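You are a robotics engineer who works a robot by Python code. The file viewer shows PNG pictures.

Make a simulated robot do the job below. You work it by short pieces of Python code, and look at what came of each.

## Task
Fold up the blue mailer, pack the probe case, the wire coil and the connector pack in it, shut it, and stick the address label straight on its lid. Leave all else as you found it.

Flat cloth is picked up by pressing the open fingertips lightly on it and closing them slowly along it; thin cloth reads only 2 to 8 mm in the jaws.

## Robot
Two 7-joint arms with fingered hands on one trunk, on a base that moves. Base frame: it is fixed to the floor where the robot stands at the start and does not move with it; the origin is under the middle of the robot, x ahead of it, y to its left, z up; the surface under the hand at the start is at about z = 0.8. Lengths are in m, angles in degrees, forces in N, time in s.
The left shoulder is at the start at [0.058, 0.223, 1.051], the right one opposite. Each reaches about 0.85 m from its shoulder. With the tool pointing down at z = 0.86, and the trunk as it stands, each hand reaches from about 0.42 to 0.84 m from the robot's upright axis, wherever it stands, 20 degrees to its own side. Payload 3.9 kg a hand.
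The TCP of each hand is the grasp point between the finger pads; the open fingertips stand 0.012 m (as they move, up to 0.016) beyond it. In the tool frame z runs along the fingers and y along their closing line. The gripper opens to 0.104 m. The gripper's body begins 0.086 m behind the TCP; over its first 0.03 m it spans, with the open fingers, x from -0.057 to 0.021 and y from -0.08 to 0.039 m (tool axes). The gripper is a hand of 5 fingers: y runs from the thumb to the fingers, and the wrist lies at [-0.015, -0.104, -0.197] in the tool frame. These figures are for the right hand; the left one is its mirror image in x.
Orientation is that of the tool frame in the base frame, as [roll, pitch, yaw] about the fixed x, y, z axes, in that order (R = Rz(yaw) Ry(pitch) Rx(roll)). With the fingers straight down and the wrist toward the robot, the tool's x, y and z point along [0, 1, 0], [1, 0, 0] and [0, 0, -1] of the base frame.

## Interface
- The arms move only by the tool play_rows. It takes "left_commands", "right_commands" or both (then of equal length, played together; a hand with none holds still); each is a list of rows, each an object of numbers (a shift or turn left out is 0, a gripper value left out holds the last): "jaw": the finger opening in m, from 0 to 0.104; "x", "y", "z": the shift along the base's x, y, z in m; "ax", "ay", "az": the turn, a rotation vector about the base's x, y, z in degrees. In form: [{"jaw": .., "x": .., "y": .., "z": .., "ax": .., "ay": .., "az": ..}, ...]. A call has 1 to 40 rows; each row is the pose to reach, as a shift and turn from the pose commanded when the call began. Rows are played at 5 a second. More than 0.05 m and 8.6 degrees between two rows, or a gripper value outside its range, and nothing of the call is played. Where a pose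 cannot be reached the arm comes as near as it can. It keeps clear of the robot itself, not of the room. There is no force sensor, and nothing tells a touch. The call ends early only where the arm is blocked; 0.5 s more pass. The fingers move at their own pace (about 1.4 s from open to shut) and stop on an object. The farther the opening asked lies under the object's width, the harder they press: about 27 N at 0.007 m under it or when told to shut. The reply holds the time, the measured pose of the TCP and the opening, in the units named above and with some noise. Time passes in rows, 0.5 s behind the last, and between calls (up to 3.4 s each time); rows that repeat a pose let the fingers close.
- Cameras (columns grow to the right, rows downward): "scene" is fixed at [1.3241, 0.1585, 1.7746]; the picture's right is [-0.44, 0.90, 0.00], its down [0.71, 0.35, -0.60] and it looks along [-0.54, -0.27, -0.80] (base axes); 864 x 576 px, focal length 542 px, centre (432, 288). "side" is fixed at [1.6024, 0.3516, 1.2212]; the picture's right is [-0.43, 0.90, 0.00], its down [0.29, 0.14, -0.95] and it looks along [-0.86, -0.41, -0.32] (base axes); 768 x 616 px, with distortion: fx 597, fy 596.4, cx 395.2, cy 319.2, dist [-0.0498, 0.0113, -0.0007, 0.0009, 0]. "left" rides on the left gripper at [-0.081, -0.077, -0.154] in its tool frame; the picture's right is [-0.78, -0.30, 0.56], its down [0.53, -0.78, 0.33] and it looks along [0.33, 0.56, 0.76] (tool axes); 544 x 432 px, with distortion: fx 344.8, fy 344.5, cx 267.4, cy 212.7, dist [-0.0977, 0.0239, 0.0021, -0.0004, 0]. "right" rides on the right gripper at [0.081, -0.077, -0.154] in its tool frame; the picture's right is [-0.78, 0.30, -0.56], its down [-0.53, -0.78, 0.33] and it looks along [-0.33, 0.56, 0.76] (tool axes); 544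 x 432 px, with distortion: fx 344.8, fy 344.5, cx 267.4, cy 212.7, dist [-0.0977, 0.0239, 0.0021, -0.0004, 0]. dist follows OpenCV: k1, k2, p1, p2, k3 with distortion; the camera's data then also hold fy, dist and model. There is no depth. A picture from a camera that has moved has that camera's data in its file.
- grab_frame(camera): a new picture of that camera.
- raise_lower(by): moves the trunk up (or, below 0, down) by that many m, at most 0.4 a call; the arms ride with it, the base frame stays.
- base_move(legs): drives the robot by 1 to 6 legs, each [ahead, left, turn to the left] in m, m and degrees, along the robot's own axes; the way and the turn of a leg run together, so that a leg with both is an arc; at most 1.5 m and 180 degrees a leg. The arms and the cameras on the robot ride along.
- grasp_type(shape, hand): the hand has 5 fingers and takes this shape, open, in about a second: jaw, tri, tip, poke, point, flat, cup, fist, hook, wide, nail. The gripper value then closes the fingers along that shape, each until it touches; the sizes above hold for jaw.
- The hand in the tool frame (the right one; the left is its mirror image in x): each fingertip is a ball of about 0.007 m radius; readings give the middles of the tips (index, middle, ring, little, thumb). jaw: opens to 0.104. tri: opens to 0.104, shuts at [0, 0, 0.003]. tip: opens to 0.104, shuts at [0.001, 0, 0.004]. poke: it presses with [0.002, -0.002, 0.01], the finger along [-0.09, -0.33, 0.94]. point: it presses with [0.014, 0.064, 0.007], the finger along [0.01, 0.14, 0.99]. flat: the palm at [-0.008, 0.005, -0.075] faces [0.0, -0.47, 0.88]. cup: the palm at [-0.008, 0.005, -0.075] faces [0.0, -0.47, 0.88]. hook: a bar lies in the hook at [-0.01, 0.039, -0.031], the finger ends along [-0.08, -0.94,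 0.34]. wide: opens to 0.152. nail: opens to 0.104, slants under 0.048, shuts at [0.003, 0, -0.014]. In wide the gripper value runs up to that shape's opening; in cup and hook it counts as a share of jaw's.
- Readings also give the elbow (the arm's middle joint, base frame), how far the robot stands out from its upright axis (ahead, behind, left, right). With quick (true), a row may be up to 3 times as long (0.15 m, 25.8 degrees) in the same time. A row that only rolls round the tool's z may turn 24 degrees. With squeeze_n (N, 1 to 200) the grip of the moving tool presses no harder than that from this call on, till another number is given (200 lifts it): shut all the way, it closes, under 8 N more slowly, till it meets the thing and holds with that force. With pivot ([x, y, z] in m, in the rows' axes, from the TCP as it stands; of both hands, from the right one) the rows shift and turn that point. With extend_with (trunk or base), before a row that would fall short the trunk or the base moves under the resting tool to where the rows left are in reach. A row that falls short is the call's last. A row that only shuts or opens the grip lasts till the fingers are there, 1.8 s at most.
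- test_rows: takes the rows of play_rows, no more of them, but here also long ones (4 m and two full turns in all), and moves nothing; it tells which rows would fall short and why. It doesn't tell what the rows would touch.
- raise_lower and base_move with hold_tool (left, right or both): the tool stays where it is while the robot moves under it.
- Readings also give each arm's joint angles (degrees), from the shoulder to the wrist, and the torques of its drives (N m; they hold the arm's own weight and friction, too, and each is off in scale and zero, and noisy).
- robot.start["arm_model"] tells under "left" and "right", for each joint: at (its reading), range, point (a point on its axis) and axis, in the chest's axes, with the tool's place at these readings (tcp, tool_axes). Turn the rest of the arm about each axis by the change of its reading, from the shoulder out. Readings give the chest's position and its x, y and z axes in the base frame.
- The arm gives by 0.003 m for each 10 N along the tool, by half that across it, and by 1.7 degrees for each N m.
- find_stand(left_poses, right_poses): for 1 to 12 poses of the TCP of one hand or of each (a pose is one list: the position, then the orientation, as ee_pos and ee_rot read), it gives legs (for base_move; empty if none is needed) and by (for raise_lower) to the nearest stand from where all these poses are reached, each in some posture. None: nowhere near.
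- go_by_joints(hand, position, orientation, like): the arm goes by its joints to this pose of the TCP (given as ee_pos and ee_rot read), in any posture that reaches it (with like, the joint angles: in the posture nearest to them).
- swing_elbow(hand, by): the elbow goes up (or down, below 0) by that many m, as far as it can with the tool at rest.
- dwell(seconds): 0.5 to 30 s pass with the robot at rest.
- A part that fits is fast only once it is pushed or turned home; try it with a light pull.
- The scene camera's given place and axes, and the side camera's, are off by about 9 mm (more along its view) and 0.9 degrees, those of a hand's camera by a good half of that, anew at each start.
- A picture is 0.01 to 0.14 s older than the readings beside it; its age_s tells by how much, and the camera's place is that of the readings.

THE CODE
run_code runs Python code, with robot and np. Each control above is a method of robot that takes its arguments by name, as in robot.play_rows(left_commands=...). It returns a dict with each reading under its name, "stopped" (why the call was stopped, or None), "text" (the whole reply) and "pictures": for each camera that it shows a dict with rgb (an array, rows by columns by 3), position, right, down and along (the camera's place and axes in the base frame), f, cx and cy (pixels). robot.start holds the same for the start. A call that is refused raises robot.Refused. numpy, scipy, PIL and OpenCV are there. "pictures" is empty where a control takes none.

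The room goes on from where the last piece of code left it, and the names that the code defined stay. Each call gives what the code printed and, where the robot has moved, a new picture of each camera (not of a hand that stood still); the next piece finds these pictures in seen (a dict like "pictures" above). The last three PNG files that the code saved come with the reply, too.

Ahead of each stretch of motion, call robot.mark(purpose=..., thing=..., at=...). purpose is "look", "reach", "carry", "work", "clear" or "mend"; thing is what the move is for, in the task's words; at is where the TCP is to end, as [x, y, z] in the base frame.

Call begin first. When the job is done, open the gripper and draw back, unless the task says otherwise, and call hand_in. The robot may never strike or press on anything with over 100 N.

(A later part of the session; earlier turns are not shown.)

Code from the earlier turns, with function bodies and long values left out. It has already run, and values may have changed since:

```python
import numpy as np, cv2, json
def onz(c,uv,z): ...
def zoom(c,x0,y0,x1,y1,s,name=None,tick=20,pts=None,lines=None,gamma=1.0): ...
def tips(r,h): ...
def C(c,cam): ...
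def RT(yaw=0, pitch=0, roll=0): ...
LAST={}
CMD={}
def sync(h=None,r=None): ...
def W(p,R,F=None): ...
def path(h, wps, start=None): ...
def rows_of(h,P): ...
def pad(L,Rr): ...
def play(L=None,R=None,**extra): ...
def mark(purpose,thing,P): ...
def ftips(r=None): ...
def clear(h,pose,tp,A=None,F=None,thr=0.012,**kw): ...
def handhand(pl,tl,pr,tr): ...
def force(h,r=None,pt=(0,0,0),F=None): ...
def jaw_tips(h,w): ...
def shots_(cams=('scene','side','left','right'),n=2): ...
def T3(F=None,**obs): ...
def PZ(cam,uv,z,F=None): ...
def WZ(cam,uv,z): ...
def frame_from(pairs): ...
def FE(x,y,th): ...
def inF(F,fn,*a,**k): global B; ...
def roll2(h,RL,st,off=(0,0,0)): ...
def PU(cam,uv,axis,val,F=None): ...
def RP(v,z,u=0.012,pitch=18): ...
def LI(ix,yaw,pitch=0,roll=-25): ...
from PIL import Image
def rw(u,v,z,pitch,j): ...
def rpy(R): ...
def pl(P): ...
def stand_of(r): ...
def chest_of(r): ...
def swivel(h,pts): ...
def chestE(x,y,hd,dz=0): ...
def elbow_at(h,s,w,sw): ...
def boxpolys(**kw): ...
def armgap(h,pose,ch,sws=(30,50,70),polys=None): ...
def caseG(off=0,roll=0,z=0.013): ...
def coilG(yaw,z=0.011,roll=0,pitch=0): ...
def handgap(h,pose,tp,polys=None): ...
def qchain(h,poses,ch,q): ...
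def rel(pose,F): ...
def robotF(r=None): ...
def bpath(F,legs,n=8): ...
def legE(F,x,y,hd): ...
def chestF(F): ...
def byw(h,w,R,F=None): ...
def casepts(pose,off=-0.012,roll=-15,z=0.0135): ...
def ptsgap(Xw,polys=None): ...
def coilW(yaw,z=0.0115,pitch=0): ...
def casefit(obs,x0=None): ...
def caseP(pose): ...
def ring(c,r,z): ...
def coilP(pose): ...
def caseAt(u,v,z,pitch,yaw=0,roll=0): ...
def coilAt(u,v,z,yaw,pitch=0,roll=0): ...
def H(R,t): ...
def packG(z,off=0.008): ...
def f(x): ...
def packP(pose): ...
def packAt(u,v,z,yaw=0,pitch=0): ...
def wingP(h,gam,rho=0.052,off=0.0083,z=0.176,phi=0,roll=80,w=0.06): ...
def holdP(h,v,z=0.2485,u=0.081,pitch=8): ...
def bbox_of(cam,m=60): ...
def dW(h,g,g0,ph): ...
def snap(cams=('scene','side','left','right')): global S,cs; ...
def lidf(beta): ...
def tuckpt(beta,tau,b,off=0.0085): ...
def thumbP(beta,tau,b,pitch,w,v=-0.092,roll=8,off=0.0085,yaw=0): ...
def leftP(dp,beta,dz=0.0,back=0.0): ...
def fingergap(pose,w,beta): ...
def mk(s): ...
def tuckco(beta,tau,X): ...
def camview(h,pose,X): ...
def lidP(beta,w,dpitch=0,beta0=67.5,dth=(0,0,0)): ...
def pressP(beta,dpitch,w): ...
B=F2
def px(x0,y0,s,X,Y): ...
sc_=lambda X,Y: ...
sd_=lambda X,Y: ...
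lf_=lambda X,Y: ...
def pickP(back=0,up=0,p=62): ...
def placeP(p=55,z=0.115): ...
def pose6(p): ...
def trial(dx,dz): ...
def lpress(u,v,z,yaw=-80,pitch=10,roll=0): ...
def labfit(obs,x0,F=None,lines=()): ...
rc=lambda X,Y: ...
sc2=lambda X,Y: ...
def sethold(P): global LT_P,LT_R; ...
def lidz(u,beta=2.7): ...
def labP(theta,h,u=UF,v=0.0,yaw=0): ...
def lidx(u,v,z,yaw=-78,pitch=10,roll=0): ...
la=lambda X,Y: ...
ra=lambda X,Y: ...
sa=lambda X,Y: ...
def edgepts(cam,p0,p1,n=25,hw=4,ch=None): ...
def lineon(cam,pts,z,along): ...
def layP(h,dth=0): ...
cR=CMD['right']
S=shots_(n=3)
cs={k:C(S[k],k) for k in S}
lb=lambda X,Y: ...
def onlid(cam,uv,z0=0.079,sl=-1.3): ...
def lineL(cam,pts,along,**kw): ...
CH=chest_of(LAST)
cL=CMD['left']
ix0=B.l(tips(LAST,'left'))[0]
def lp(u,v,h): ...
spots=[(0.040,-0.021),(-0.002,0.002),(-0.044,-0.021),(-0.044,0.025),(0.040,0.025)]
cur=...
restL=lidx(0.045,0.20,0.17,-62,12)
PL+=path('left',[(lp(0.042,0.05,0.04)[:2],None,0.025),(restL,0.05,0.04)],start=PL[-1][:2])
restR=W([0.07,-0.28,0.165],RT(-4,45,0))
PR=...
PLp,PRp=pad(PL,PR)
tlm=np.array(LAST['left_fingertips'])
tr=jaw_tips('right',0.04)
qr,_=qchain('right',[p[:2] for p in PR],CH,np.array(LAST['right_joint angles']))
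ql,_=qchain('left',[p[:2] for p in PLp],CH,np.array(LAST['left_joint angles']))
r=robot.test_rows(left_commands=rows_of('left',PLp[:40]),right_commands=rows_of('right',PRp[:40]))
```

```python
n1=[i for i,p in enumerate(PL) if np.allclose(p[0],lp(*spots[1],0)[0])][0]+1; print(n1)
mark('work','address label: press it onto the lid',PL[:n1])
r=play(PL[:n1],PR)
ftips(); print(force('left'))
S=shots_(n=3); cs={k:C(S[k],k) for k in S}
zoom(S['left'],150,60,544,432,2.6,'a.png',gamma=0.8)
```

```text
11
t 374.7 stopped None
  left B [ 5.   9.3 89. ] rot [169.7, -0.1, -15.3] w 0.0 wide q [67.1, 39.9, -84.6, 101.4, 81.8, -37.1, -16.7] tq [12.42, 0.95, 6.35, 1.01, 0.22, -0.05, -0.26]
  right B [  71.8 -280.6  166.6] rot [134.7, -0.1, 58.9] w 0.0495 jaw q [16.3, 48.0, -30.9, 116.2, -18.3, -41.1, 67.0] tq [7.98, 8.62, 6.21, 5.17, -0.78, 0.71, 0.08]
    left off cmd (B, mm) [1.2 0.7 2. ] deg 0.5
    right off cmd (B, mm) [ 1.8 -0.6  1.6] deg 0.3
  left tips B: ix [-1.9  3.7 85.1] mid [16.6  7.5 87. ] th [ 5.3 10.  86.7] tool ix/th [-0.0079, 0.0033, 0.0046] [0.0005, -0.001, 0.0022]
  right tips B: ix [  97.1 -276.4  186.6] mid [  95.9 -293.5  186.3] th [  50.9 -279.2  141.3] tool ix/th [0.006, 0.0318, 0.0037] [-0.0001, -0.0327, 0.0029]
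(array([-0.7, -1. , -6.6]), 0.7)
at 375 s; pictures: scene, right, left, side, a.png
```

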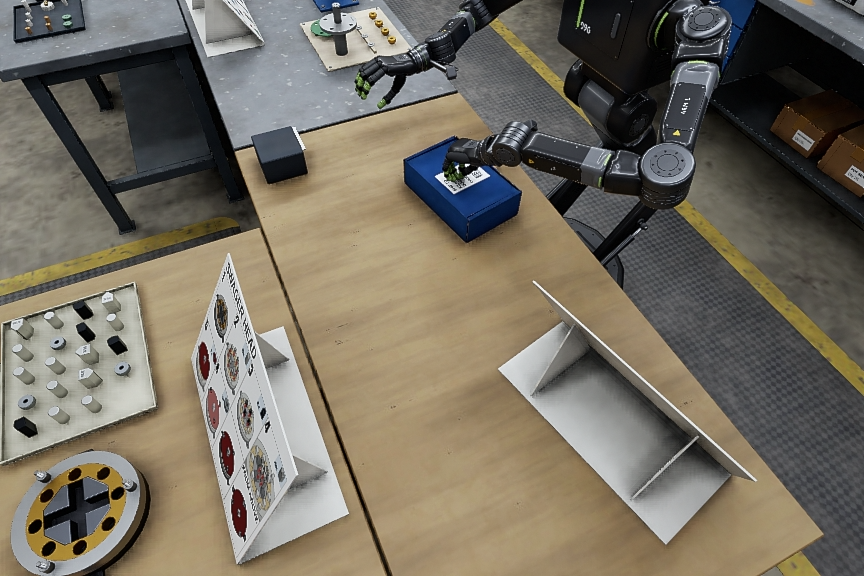

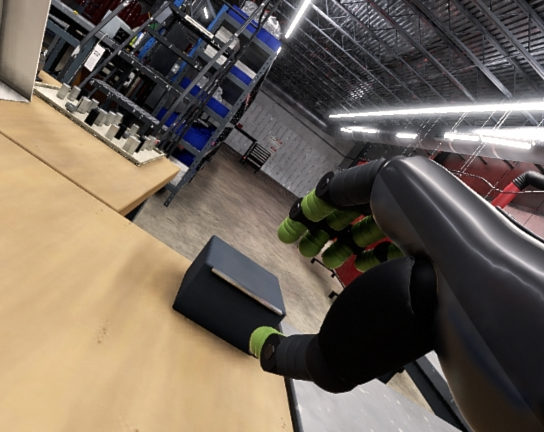

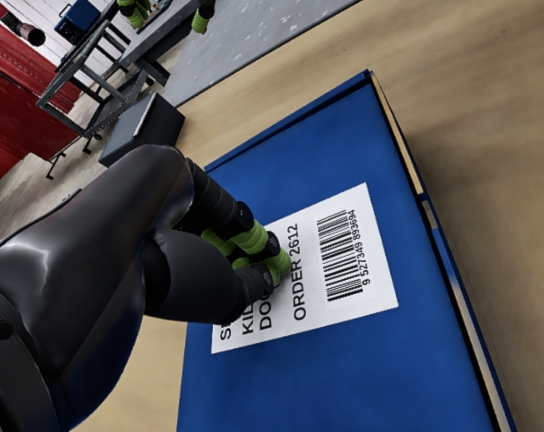

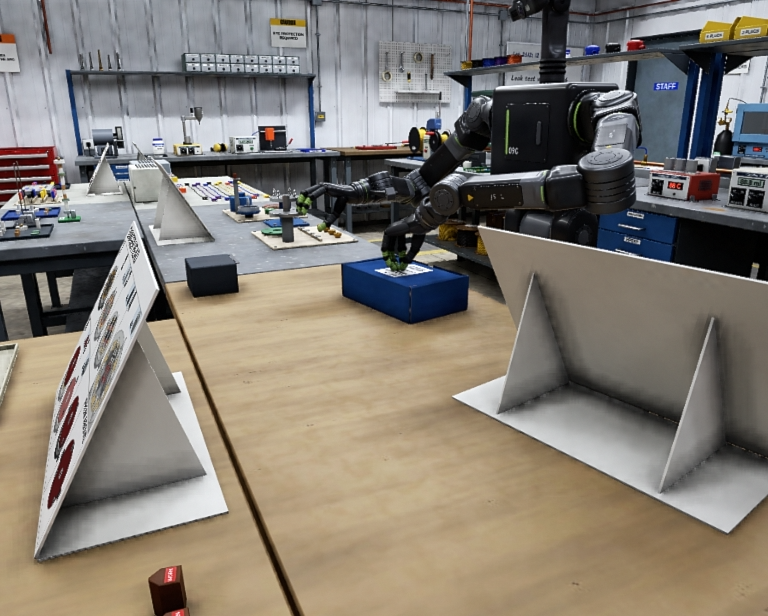

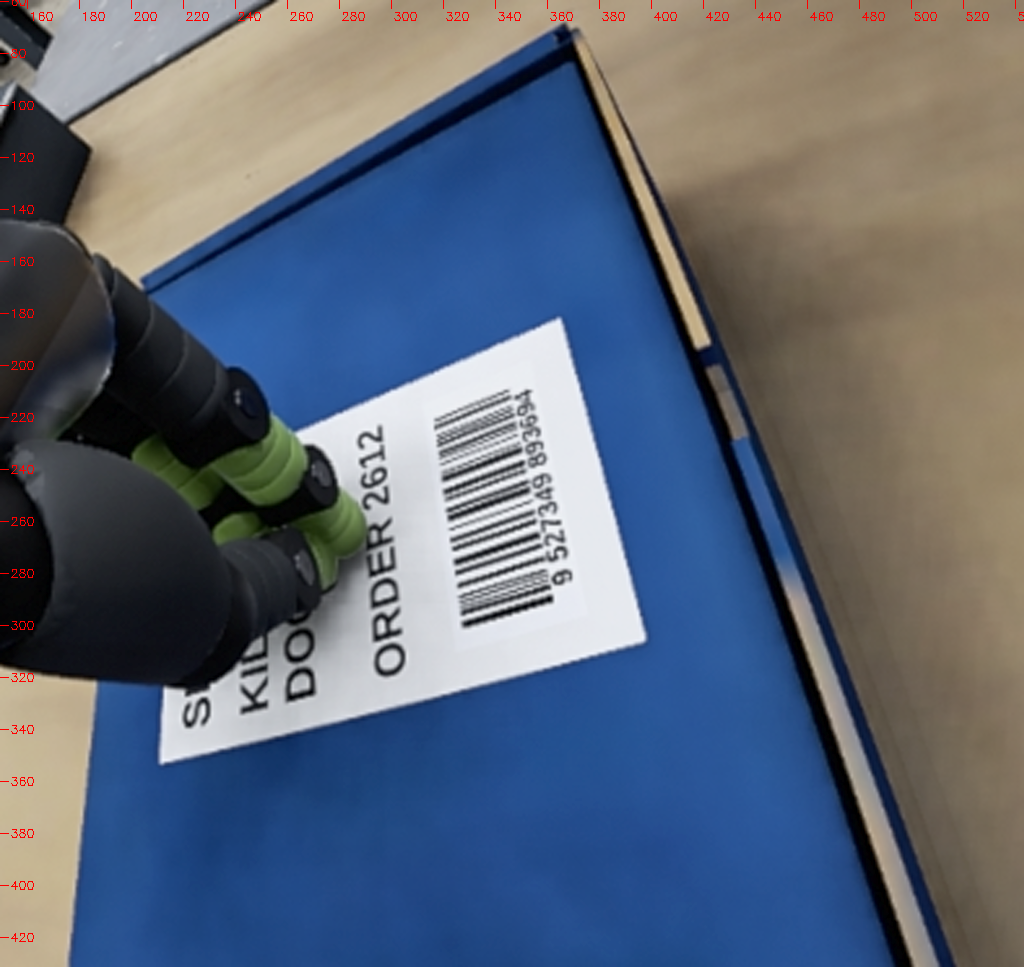

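```python
D=-0.0022
cur=np.array(spots[1]); PL=[lp(*cur,D),lp(*cur,D),lp(*cur,D)]
for sp in spots[2:]:
    sp=np.array(sp); n=int(np.ceil(np.linalg.norm(sp-cur)/0.03)); Dd=D-(0.0004 if sp[0]<0 else -0.001)
    PL.append(lp(*cur,0.009))
    for k in range(1,n+1): PL.append(lp(*(cur+(sp-cur)*k/n),0.012 if k<n else 0.010))
    PL+=[lp(*sp,0.004),lp(*sp,Dd),lp(*sp,Dd)]; cur=sp
mark('work','address label: press its corners onto the lid',PL)
r=play(PL)
ftips(); print(force('left'))
S=shots_(n=4); cs={k:C(S[k],k) for k in S}
zoom(S['left'],200,60,544,432,3,'a.png',gamma=0.8)
```

```text
t 379.1 stopped None
  left B [45.9 33.  90.9] rot [169.8, -0.1, -15.4] w 0.0 wide q [67.7, 39.7, -82.3, 92.5, 93.9, -39.5, -31.0] tq [11.81, 1.16, 5.97, -0.06, -0.13, 0.19, -0.38]
  right B [  70.9 -280.5  165.6] rot [134.7, 0.0, 58.9] w 0.0495 jaw q [16.3, 48.0, -30.8, 116.3, -18.3, -41.1, 67.0] tq [8.63, 8.63, 5.98, 5.32, -0.65, 0.79, 0.06]
    left off cmd (B, mm) [0.1 1.4 4. ] deg 0.4
  left tips B: ix [38.9 27.4 86.9] mid [57.7 30.2 88.4] th [46.2 33.7 88.6] tool ix/th [-0.0079, 0.0033, 0.0046] [0.0005, -0.001, 0.0022]
  right tips B: ix [  96.3 -276.3  185.6] mid [  95.1 -293.3  185.3] th [  50.  -279.1  140.3] tool ix/th [0.006, 0.0318, 0.0037] [-0.0001, -0.0327, 0.0029]
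(array([  2.2,  -3.2, -10.1]), 0.9)
at 379 s; pictures: scene, left, side, a.png
```

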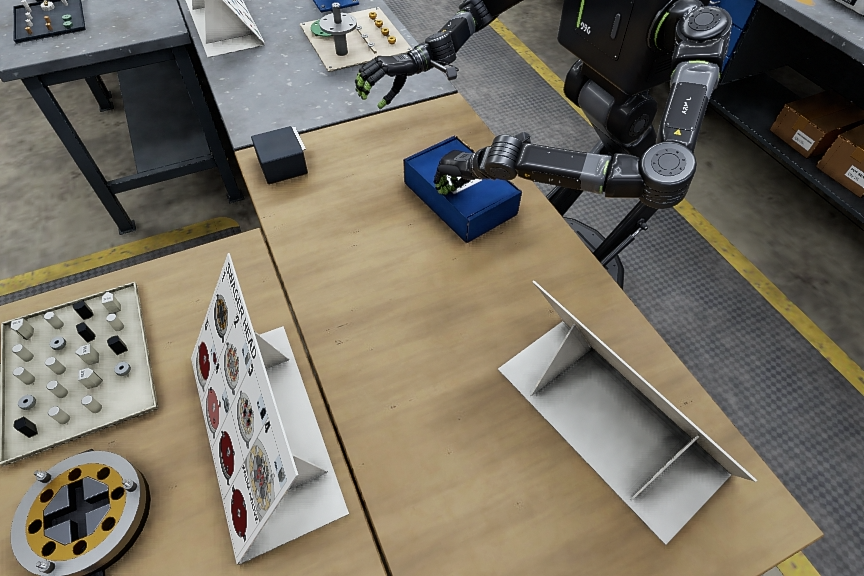

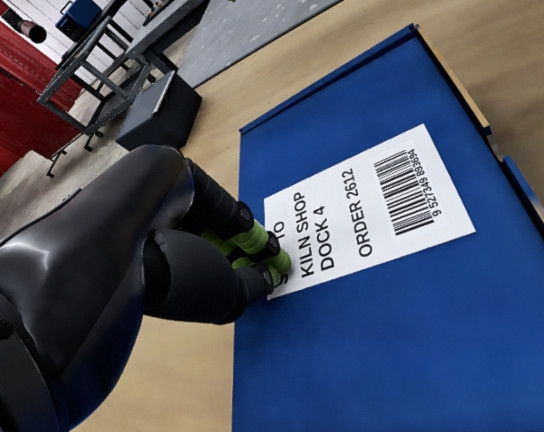

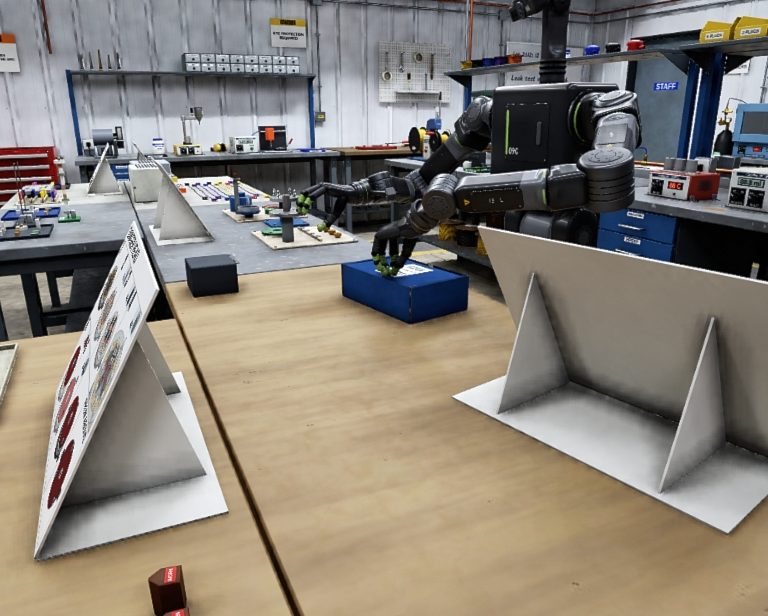

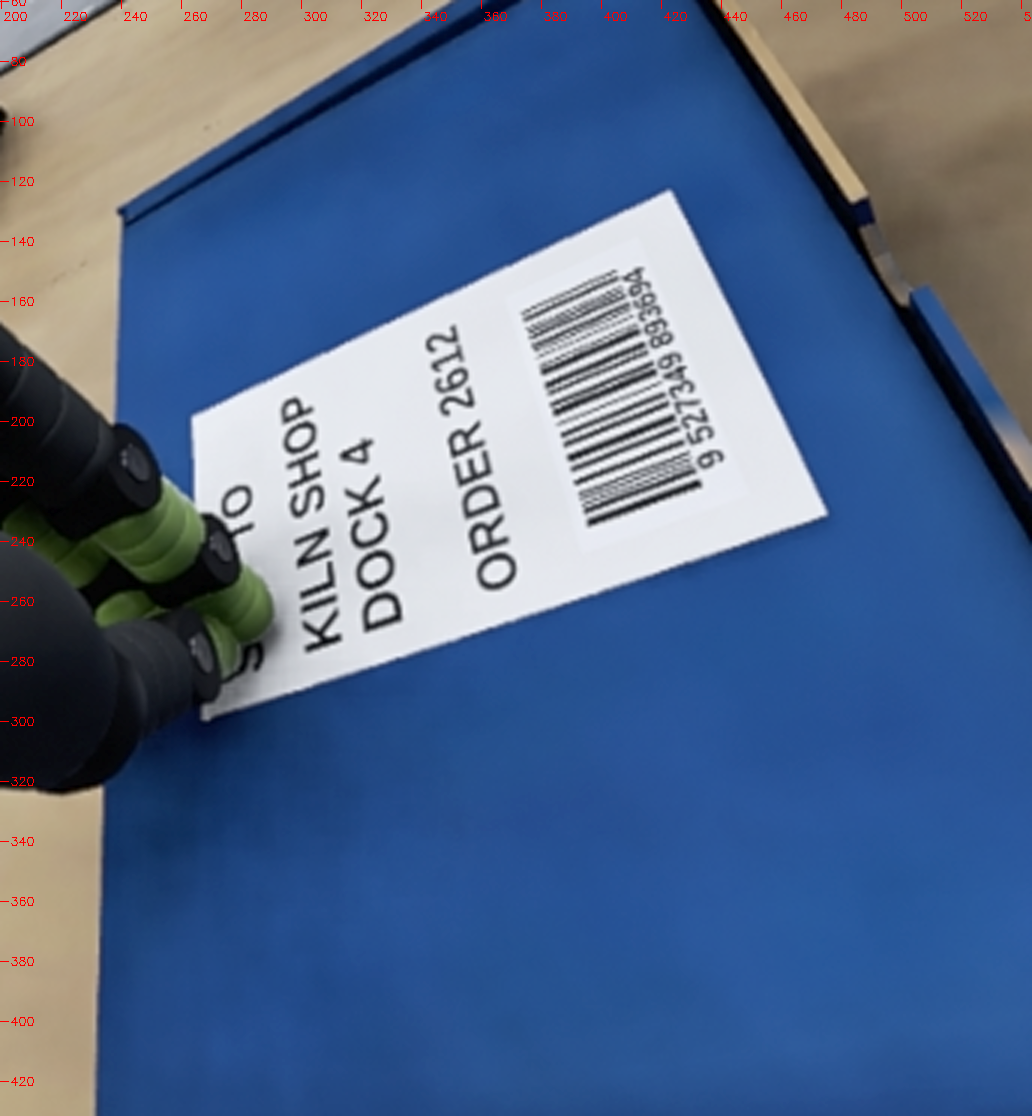

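```python
lc=lambda X,Y:px(200,60,3,X,Y)
m0=dict(back=lineL('left',np.vstack([edgepts('left',lc(122,240),lc(116,400),8),edgepts('left',lc(103,820),lc(96,1090),15)]),'v'),
        rim=lineL('left',edgepts('left',lc(140,193),lc(430,15),15),'u',sl=0),
        near=lineL('left',edgepts('left',lc(680,207),lc(820,498),15,3),'v'),
        left=lineL('left',edgepts('left',lc(260,703),lc(805,523),20,3),'u'),right=lineL('left',edgepts('left',lc(210,408),lc(652,198),20,3),'u'))
print(m0)
c1=CMD['left']
PL=[(c1[0]+B.R@np.array([0,dv,h]),c1[1],None) for dv,h in((0.002,0.0015),(0.005,0.0023),(0.008,0.003),(0.013,0.009))]
PL+=path('left',[((c1[0]+B.R@np.array([0,0.04,0.04]),c1[1]),0.05,0.022),(restL,0.07,0.04)],start=PL[-1][:2])
mark('clear','labelled mailer: smooth off the label and draw back',PL)
r=play(PL,[(*CMD['right'],0.07)],squeeze_n=200)
S=shots_(n=5); cs={k:C(S[k],k) for k in S}
zoom(S['left'],230,20,544,380,3,'a.png',gamma=0.8)
zoom(S['scene'],390,120,540,255,7,'b.png',gamma=0.8)
zoom(S['side'],320,230,500,340,6,'c.png',gamma=0.8)
```

```text
{'back': (82.6, 0.04), 'rim': (-134.0, 0.63), 'near': (-56.5, 0.47), 'left': (39.2, 0.58), 'right': (-37.7, 0.64)}
t 381.6 stopped None
  left B [ 50.  210.5 173.8] rot [167.6, 0.3, 1.2] w 0.0691 wide q [70.0, 68.9, -76.0, 105.6, 104.1, -40.7, -30.4] tq [11.53, 3.43, 9.33, 0.47, 0.4, 0.71, -0.18]
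  right B [  70.7 -280.9  164.5] rot [134.7, -0.1, 58.9] w 0.0675 jaw q [16.4, 48.2, -30.8, 116.2, -18.0, -41.1, 67.0] tq [8.49, 8.71, 6.12, 5.63, -0.62, 0.76, 0.04]
    left off cmd (B, mm) [-0.6  2.2  0.5] deg 0.6
    right off cmd (B, mm) [ 0.7 -0.9 -0.5] deg 0.3
at 382 s; pictures: scene, right, left, side, a.png, b.png, c.png
```

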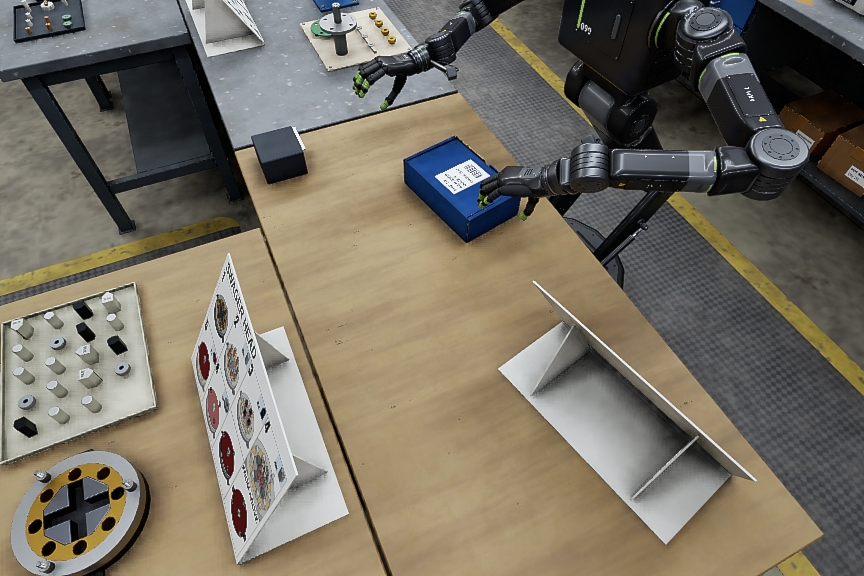

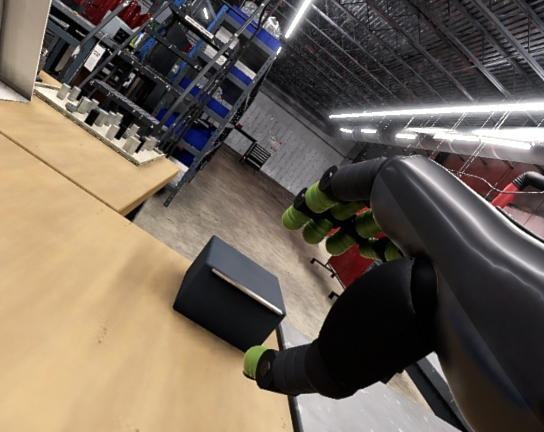

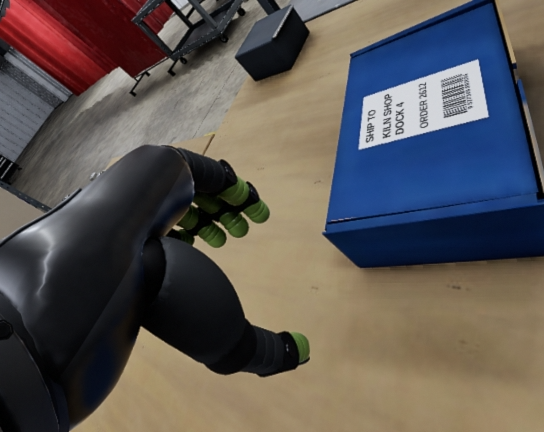

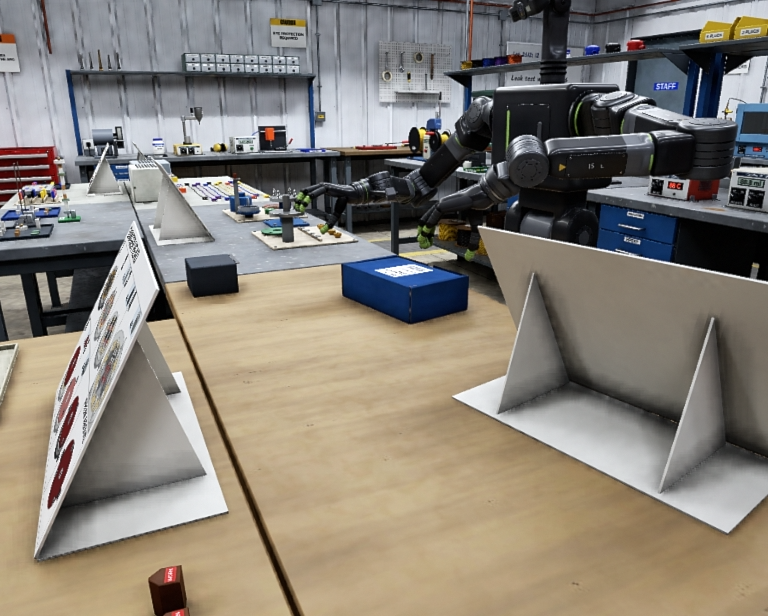

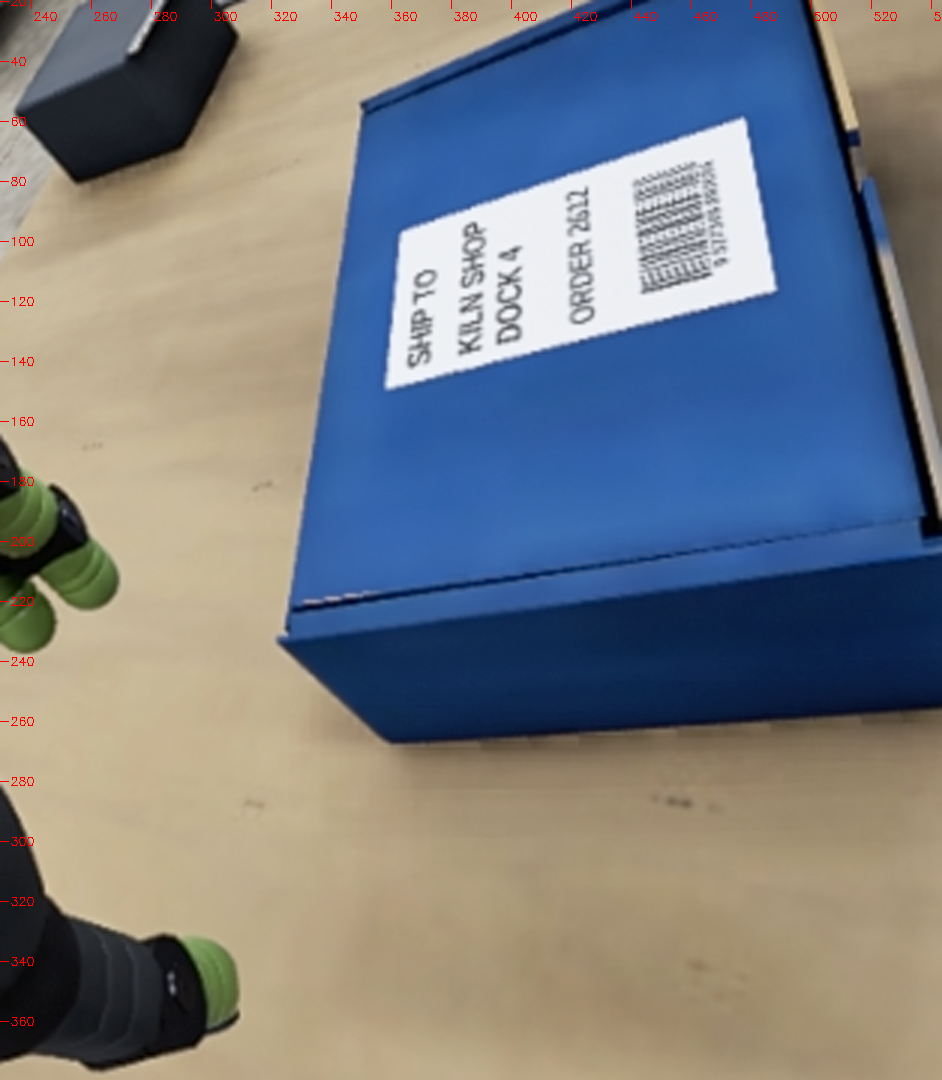

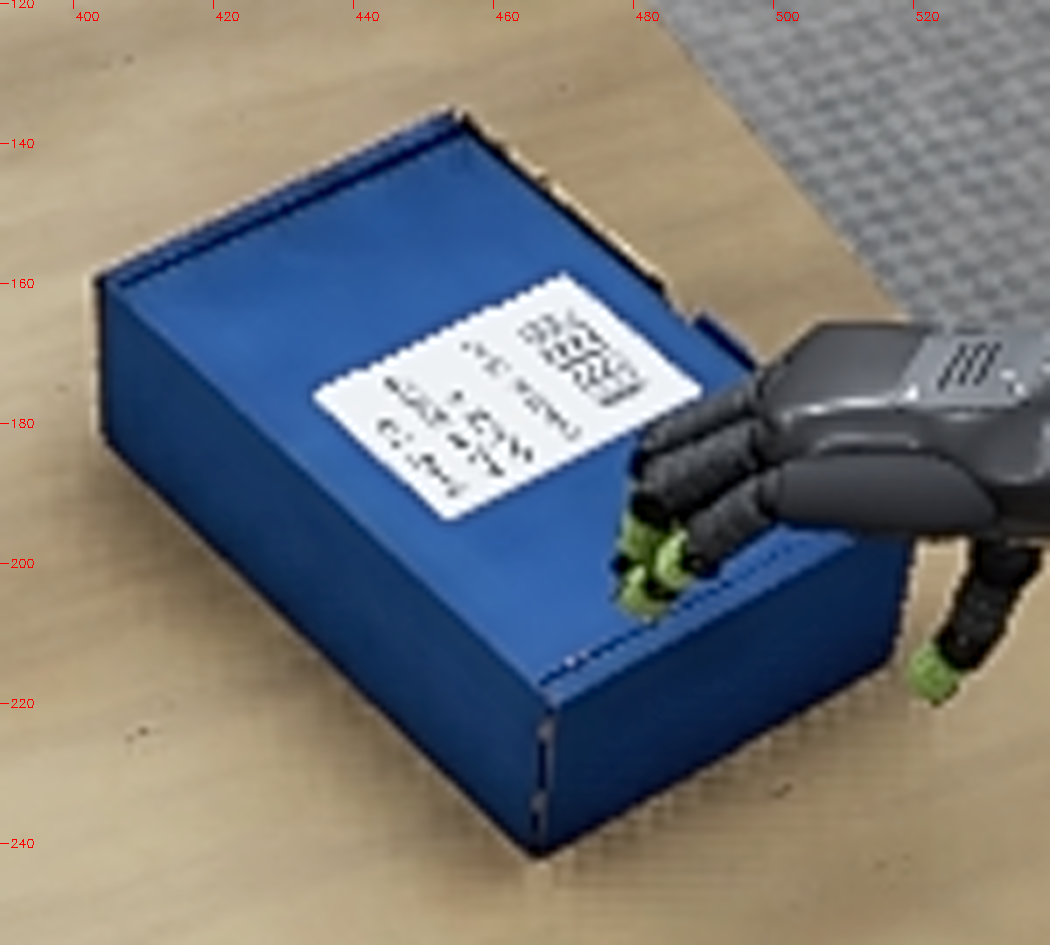

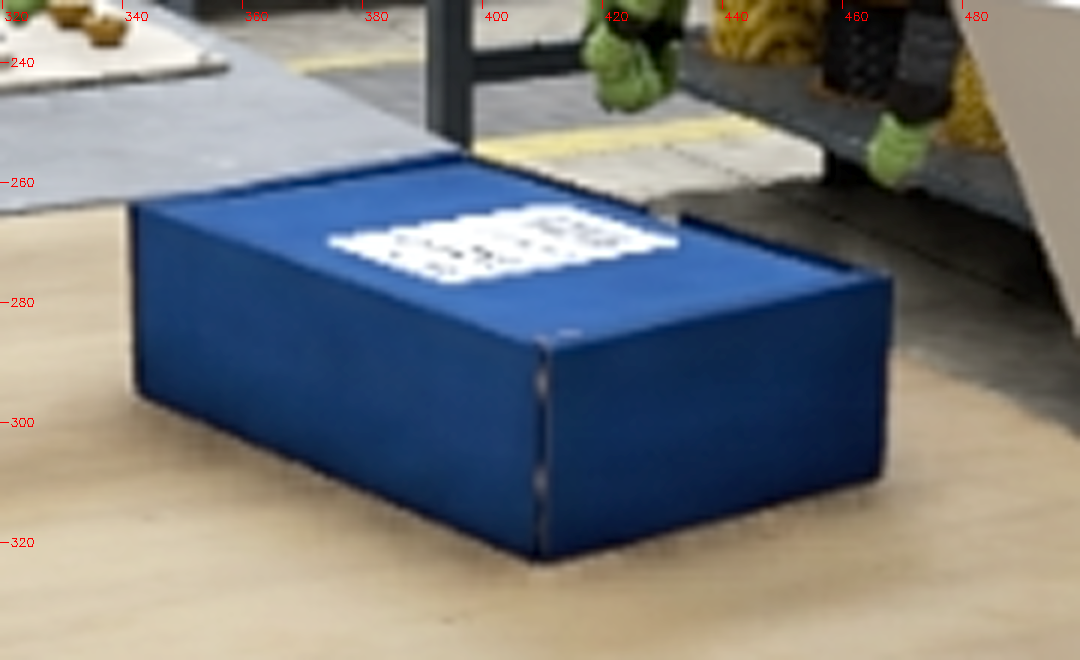

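```python
ld=lambda X,Y:px(230,20,3,X,Y)
print(dict(back=lineL('left',edgepts('left',ld(358,130),ld(292,590),25),'v'),
  rim=lineL('left',edgepts('left',ld(380,95),ld(570,10),15),'u',sl=0),
  lrim=lineL('left',edgepts('left',ld(320,637),ld(910,553),20,3,ch=lambda i:i[...,2]),'u',sl=0),
  far=lineL('left',edgepts('left',ld(399,245),ld(386,378),10,3),'v'),near=lineL('left',edgepts('left',ld(748,130),ld(775,280),10,3),'v'),
  left=lineL('left',edgepts('left',ld(400,387),ld(760,296),20,3),'u'),right=lineL('left',edgepts('left',ld(415,227),ld(730,122),20,3),'u')))
a=np.array(Image.open('start_scene.png').convert('RGB')); b=S['scene']['rgb']
Image.fromarray(np.vstack([a,b])).save('a.png')
a2=np.array(Image.open('start_side.png').convert('RGB')); Image.fromarray(np.hstack([a2,S['side']['rgb']])).save('b.png')
```

```text
{'back': (83.8, 0.51), 'rim': (-134.3, 1.43), 'lrim': (130.3, 0.9), 'far': (59.8, 0.79), 'near': (-55.0, 0.67), 'left': (39.3, 1.21), 'right': (-37.8, 1.14)}
at 382 s; pictures: a.png, b.png
```

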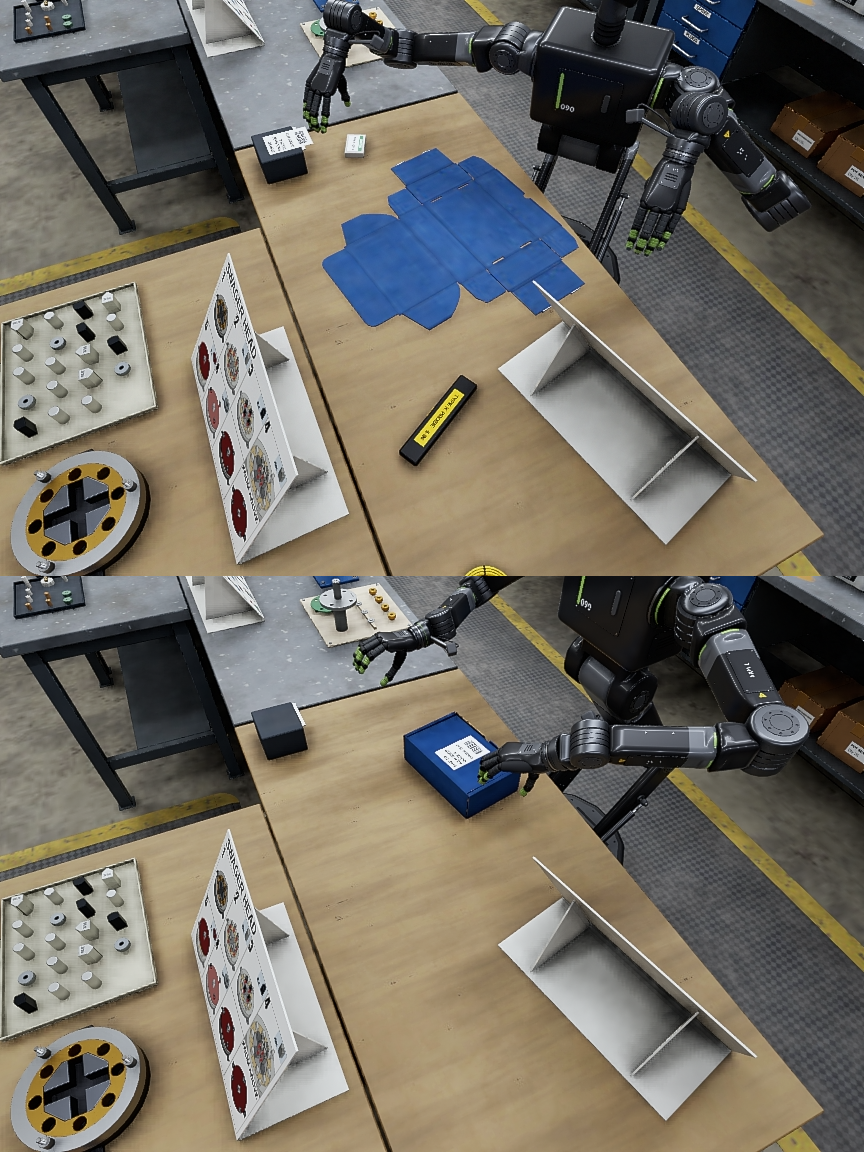

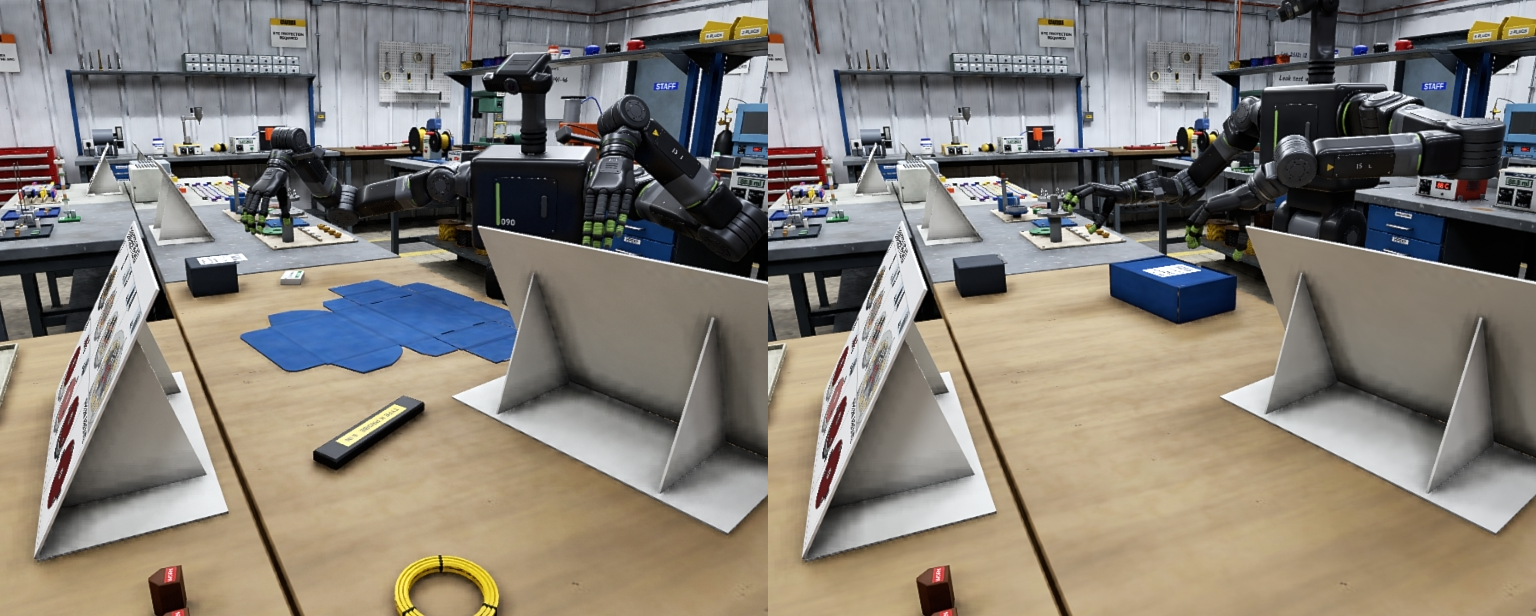

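Request:
hand_in()

```text
Handed in.
```

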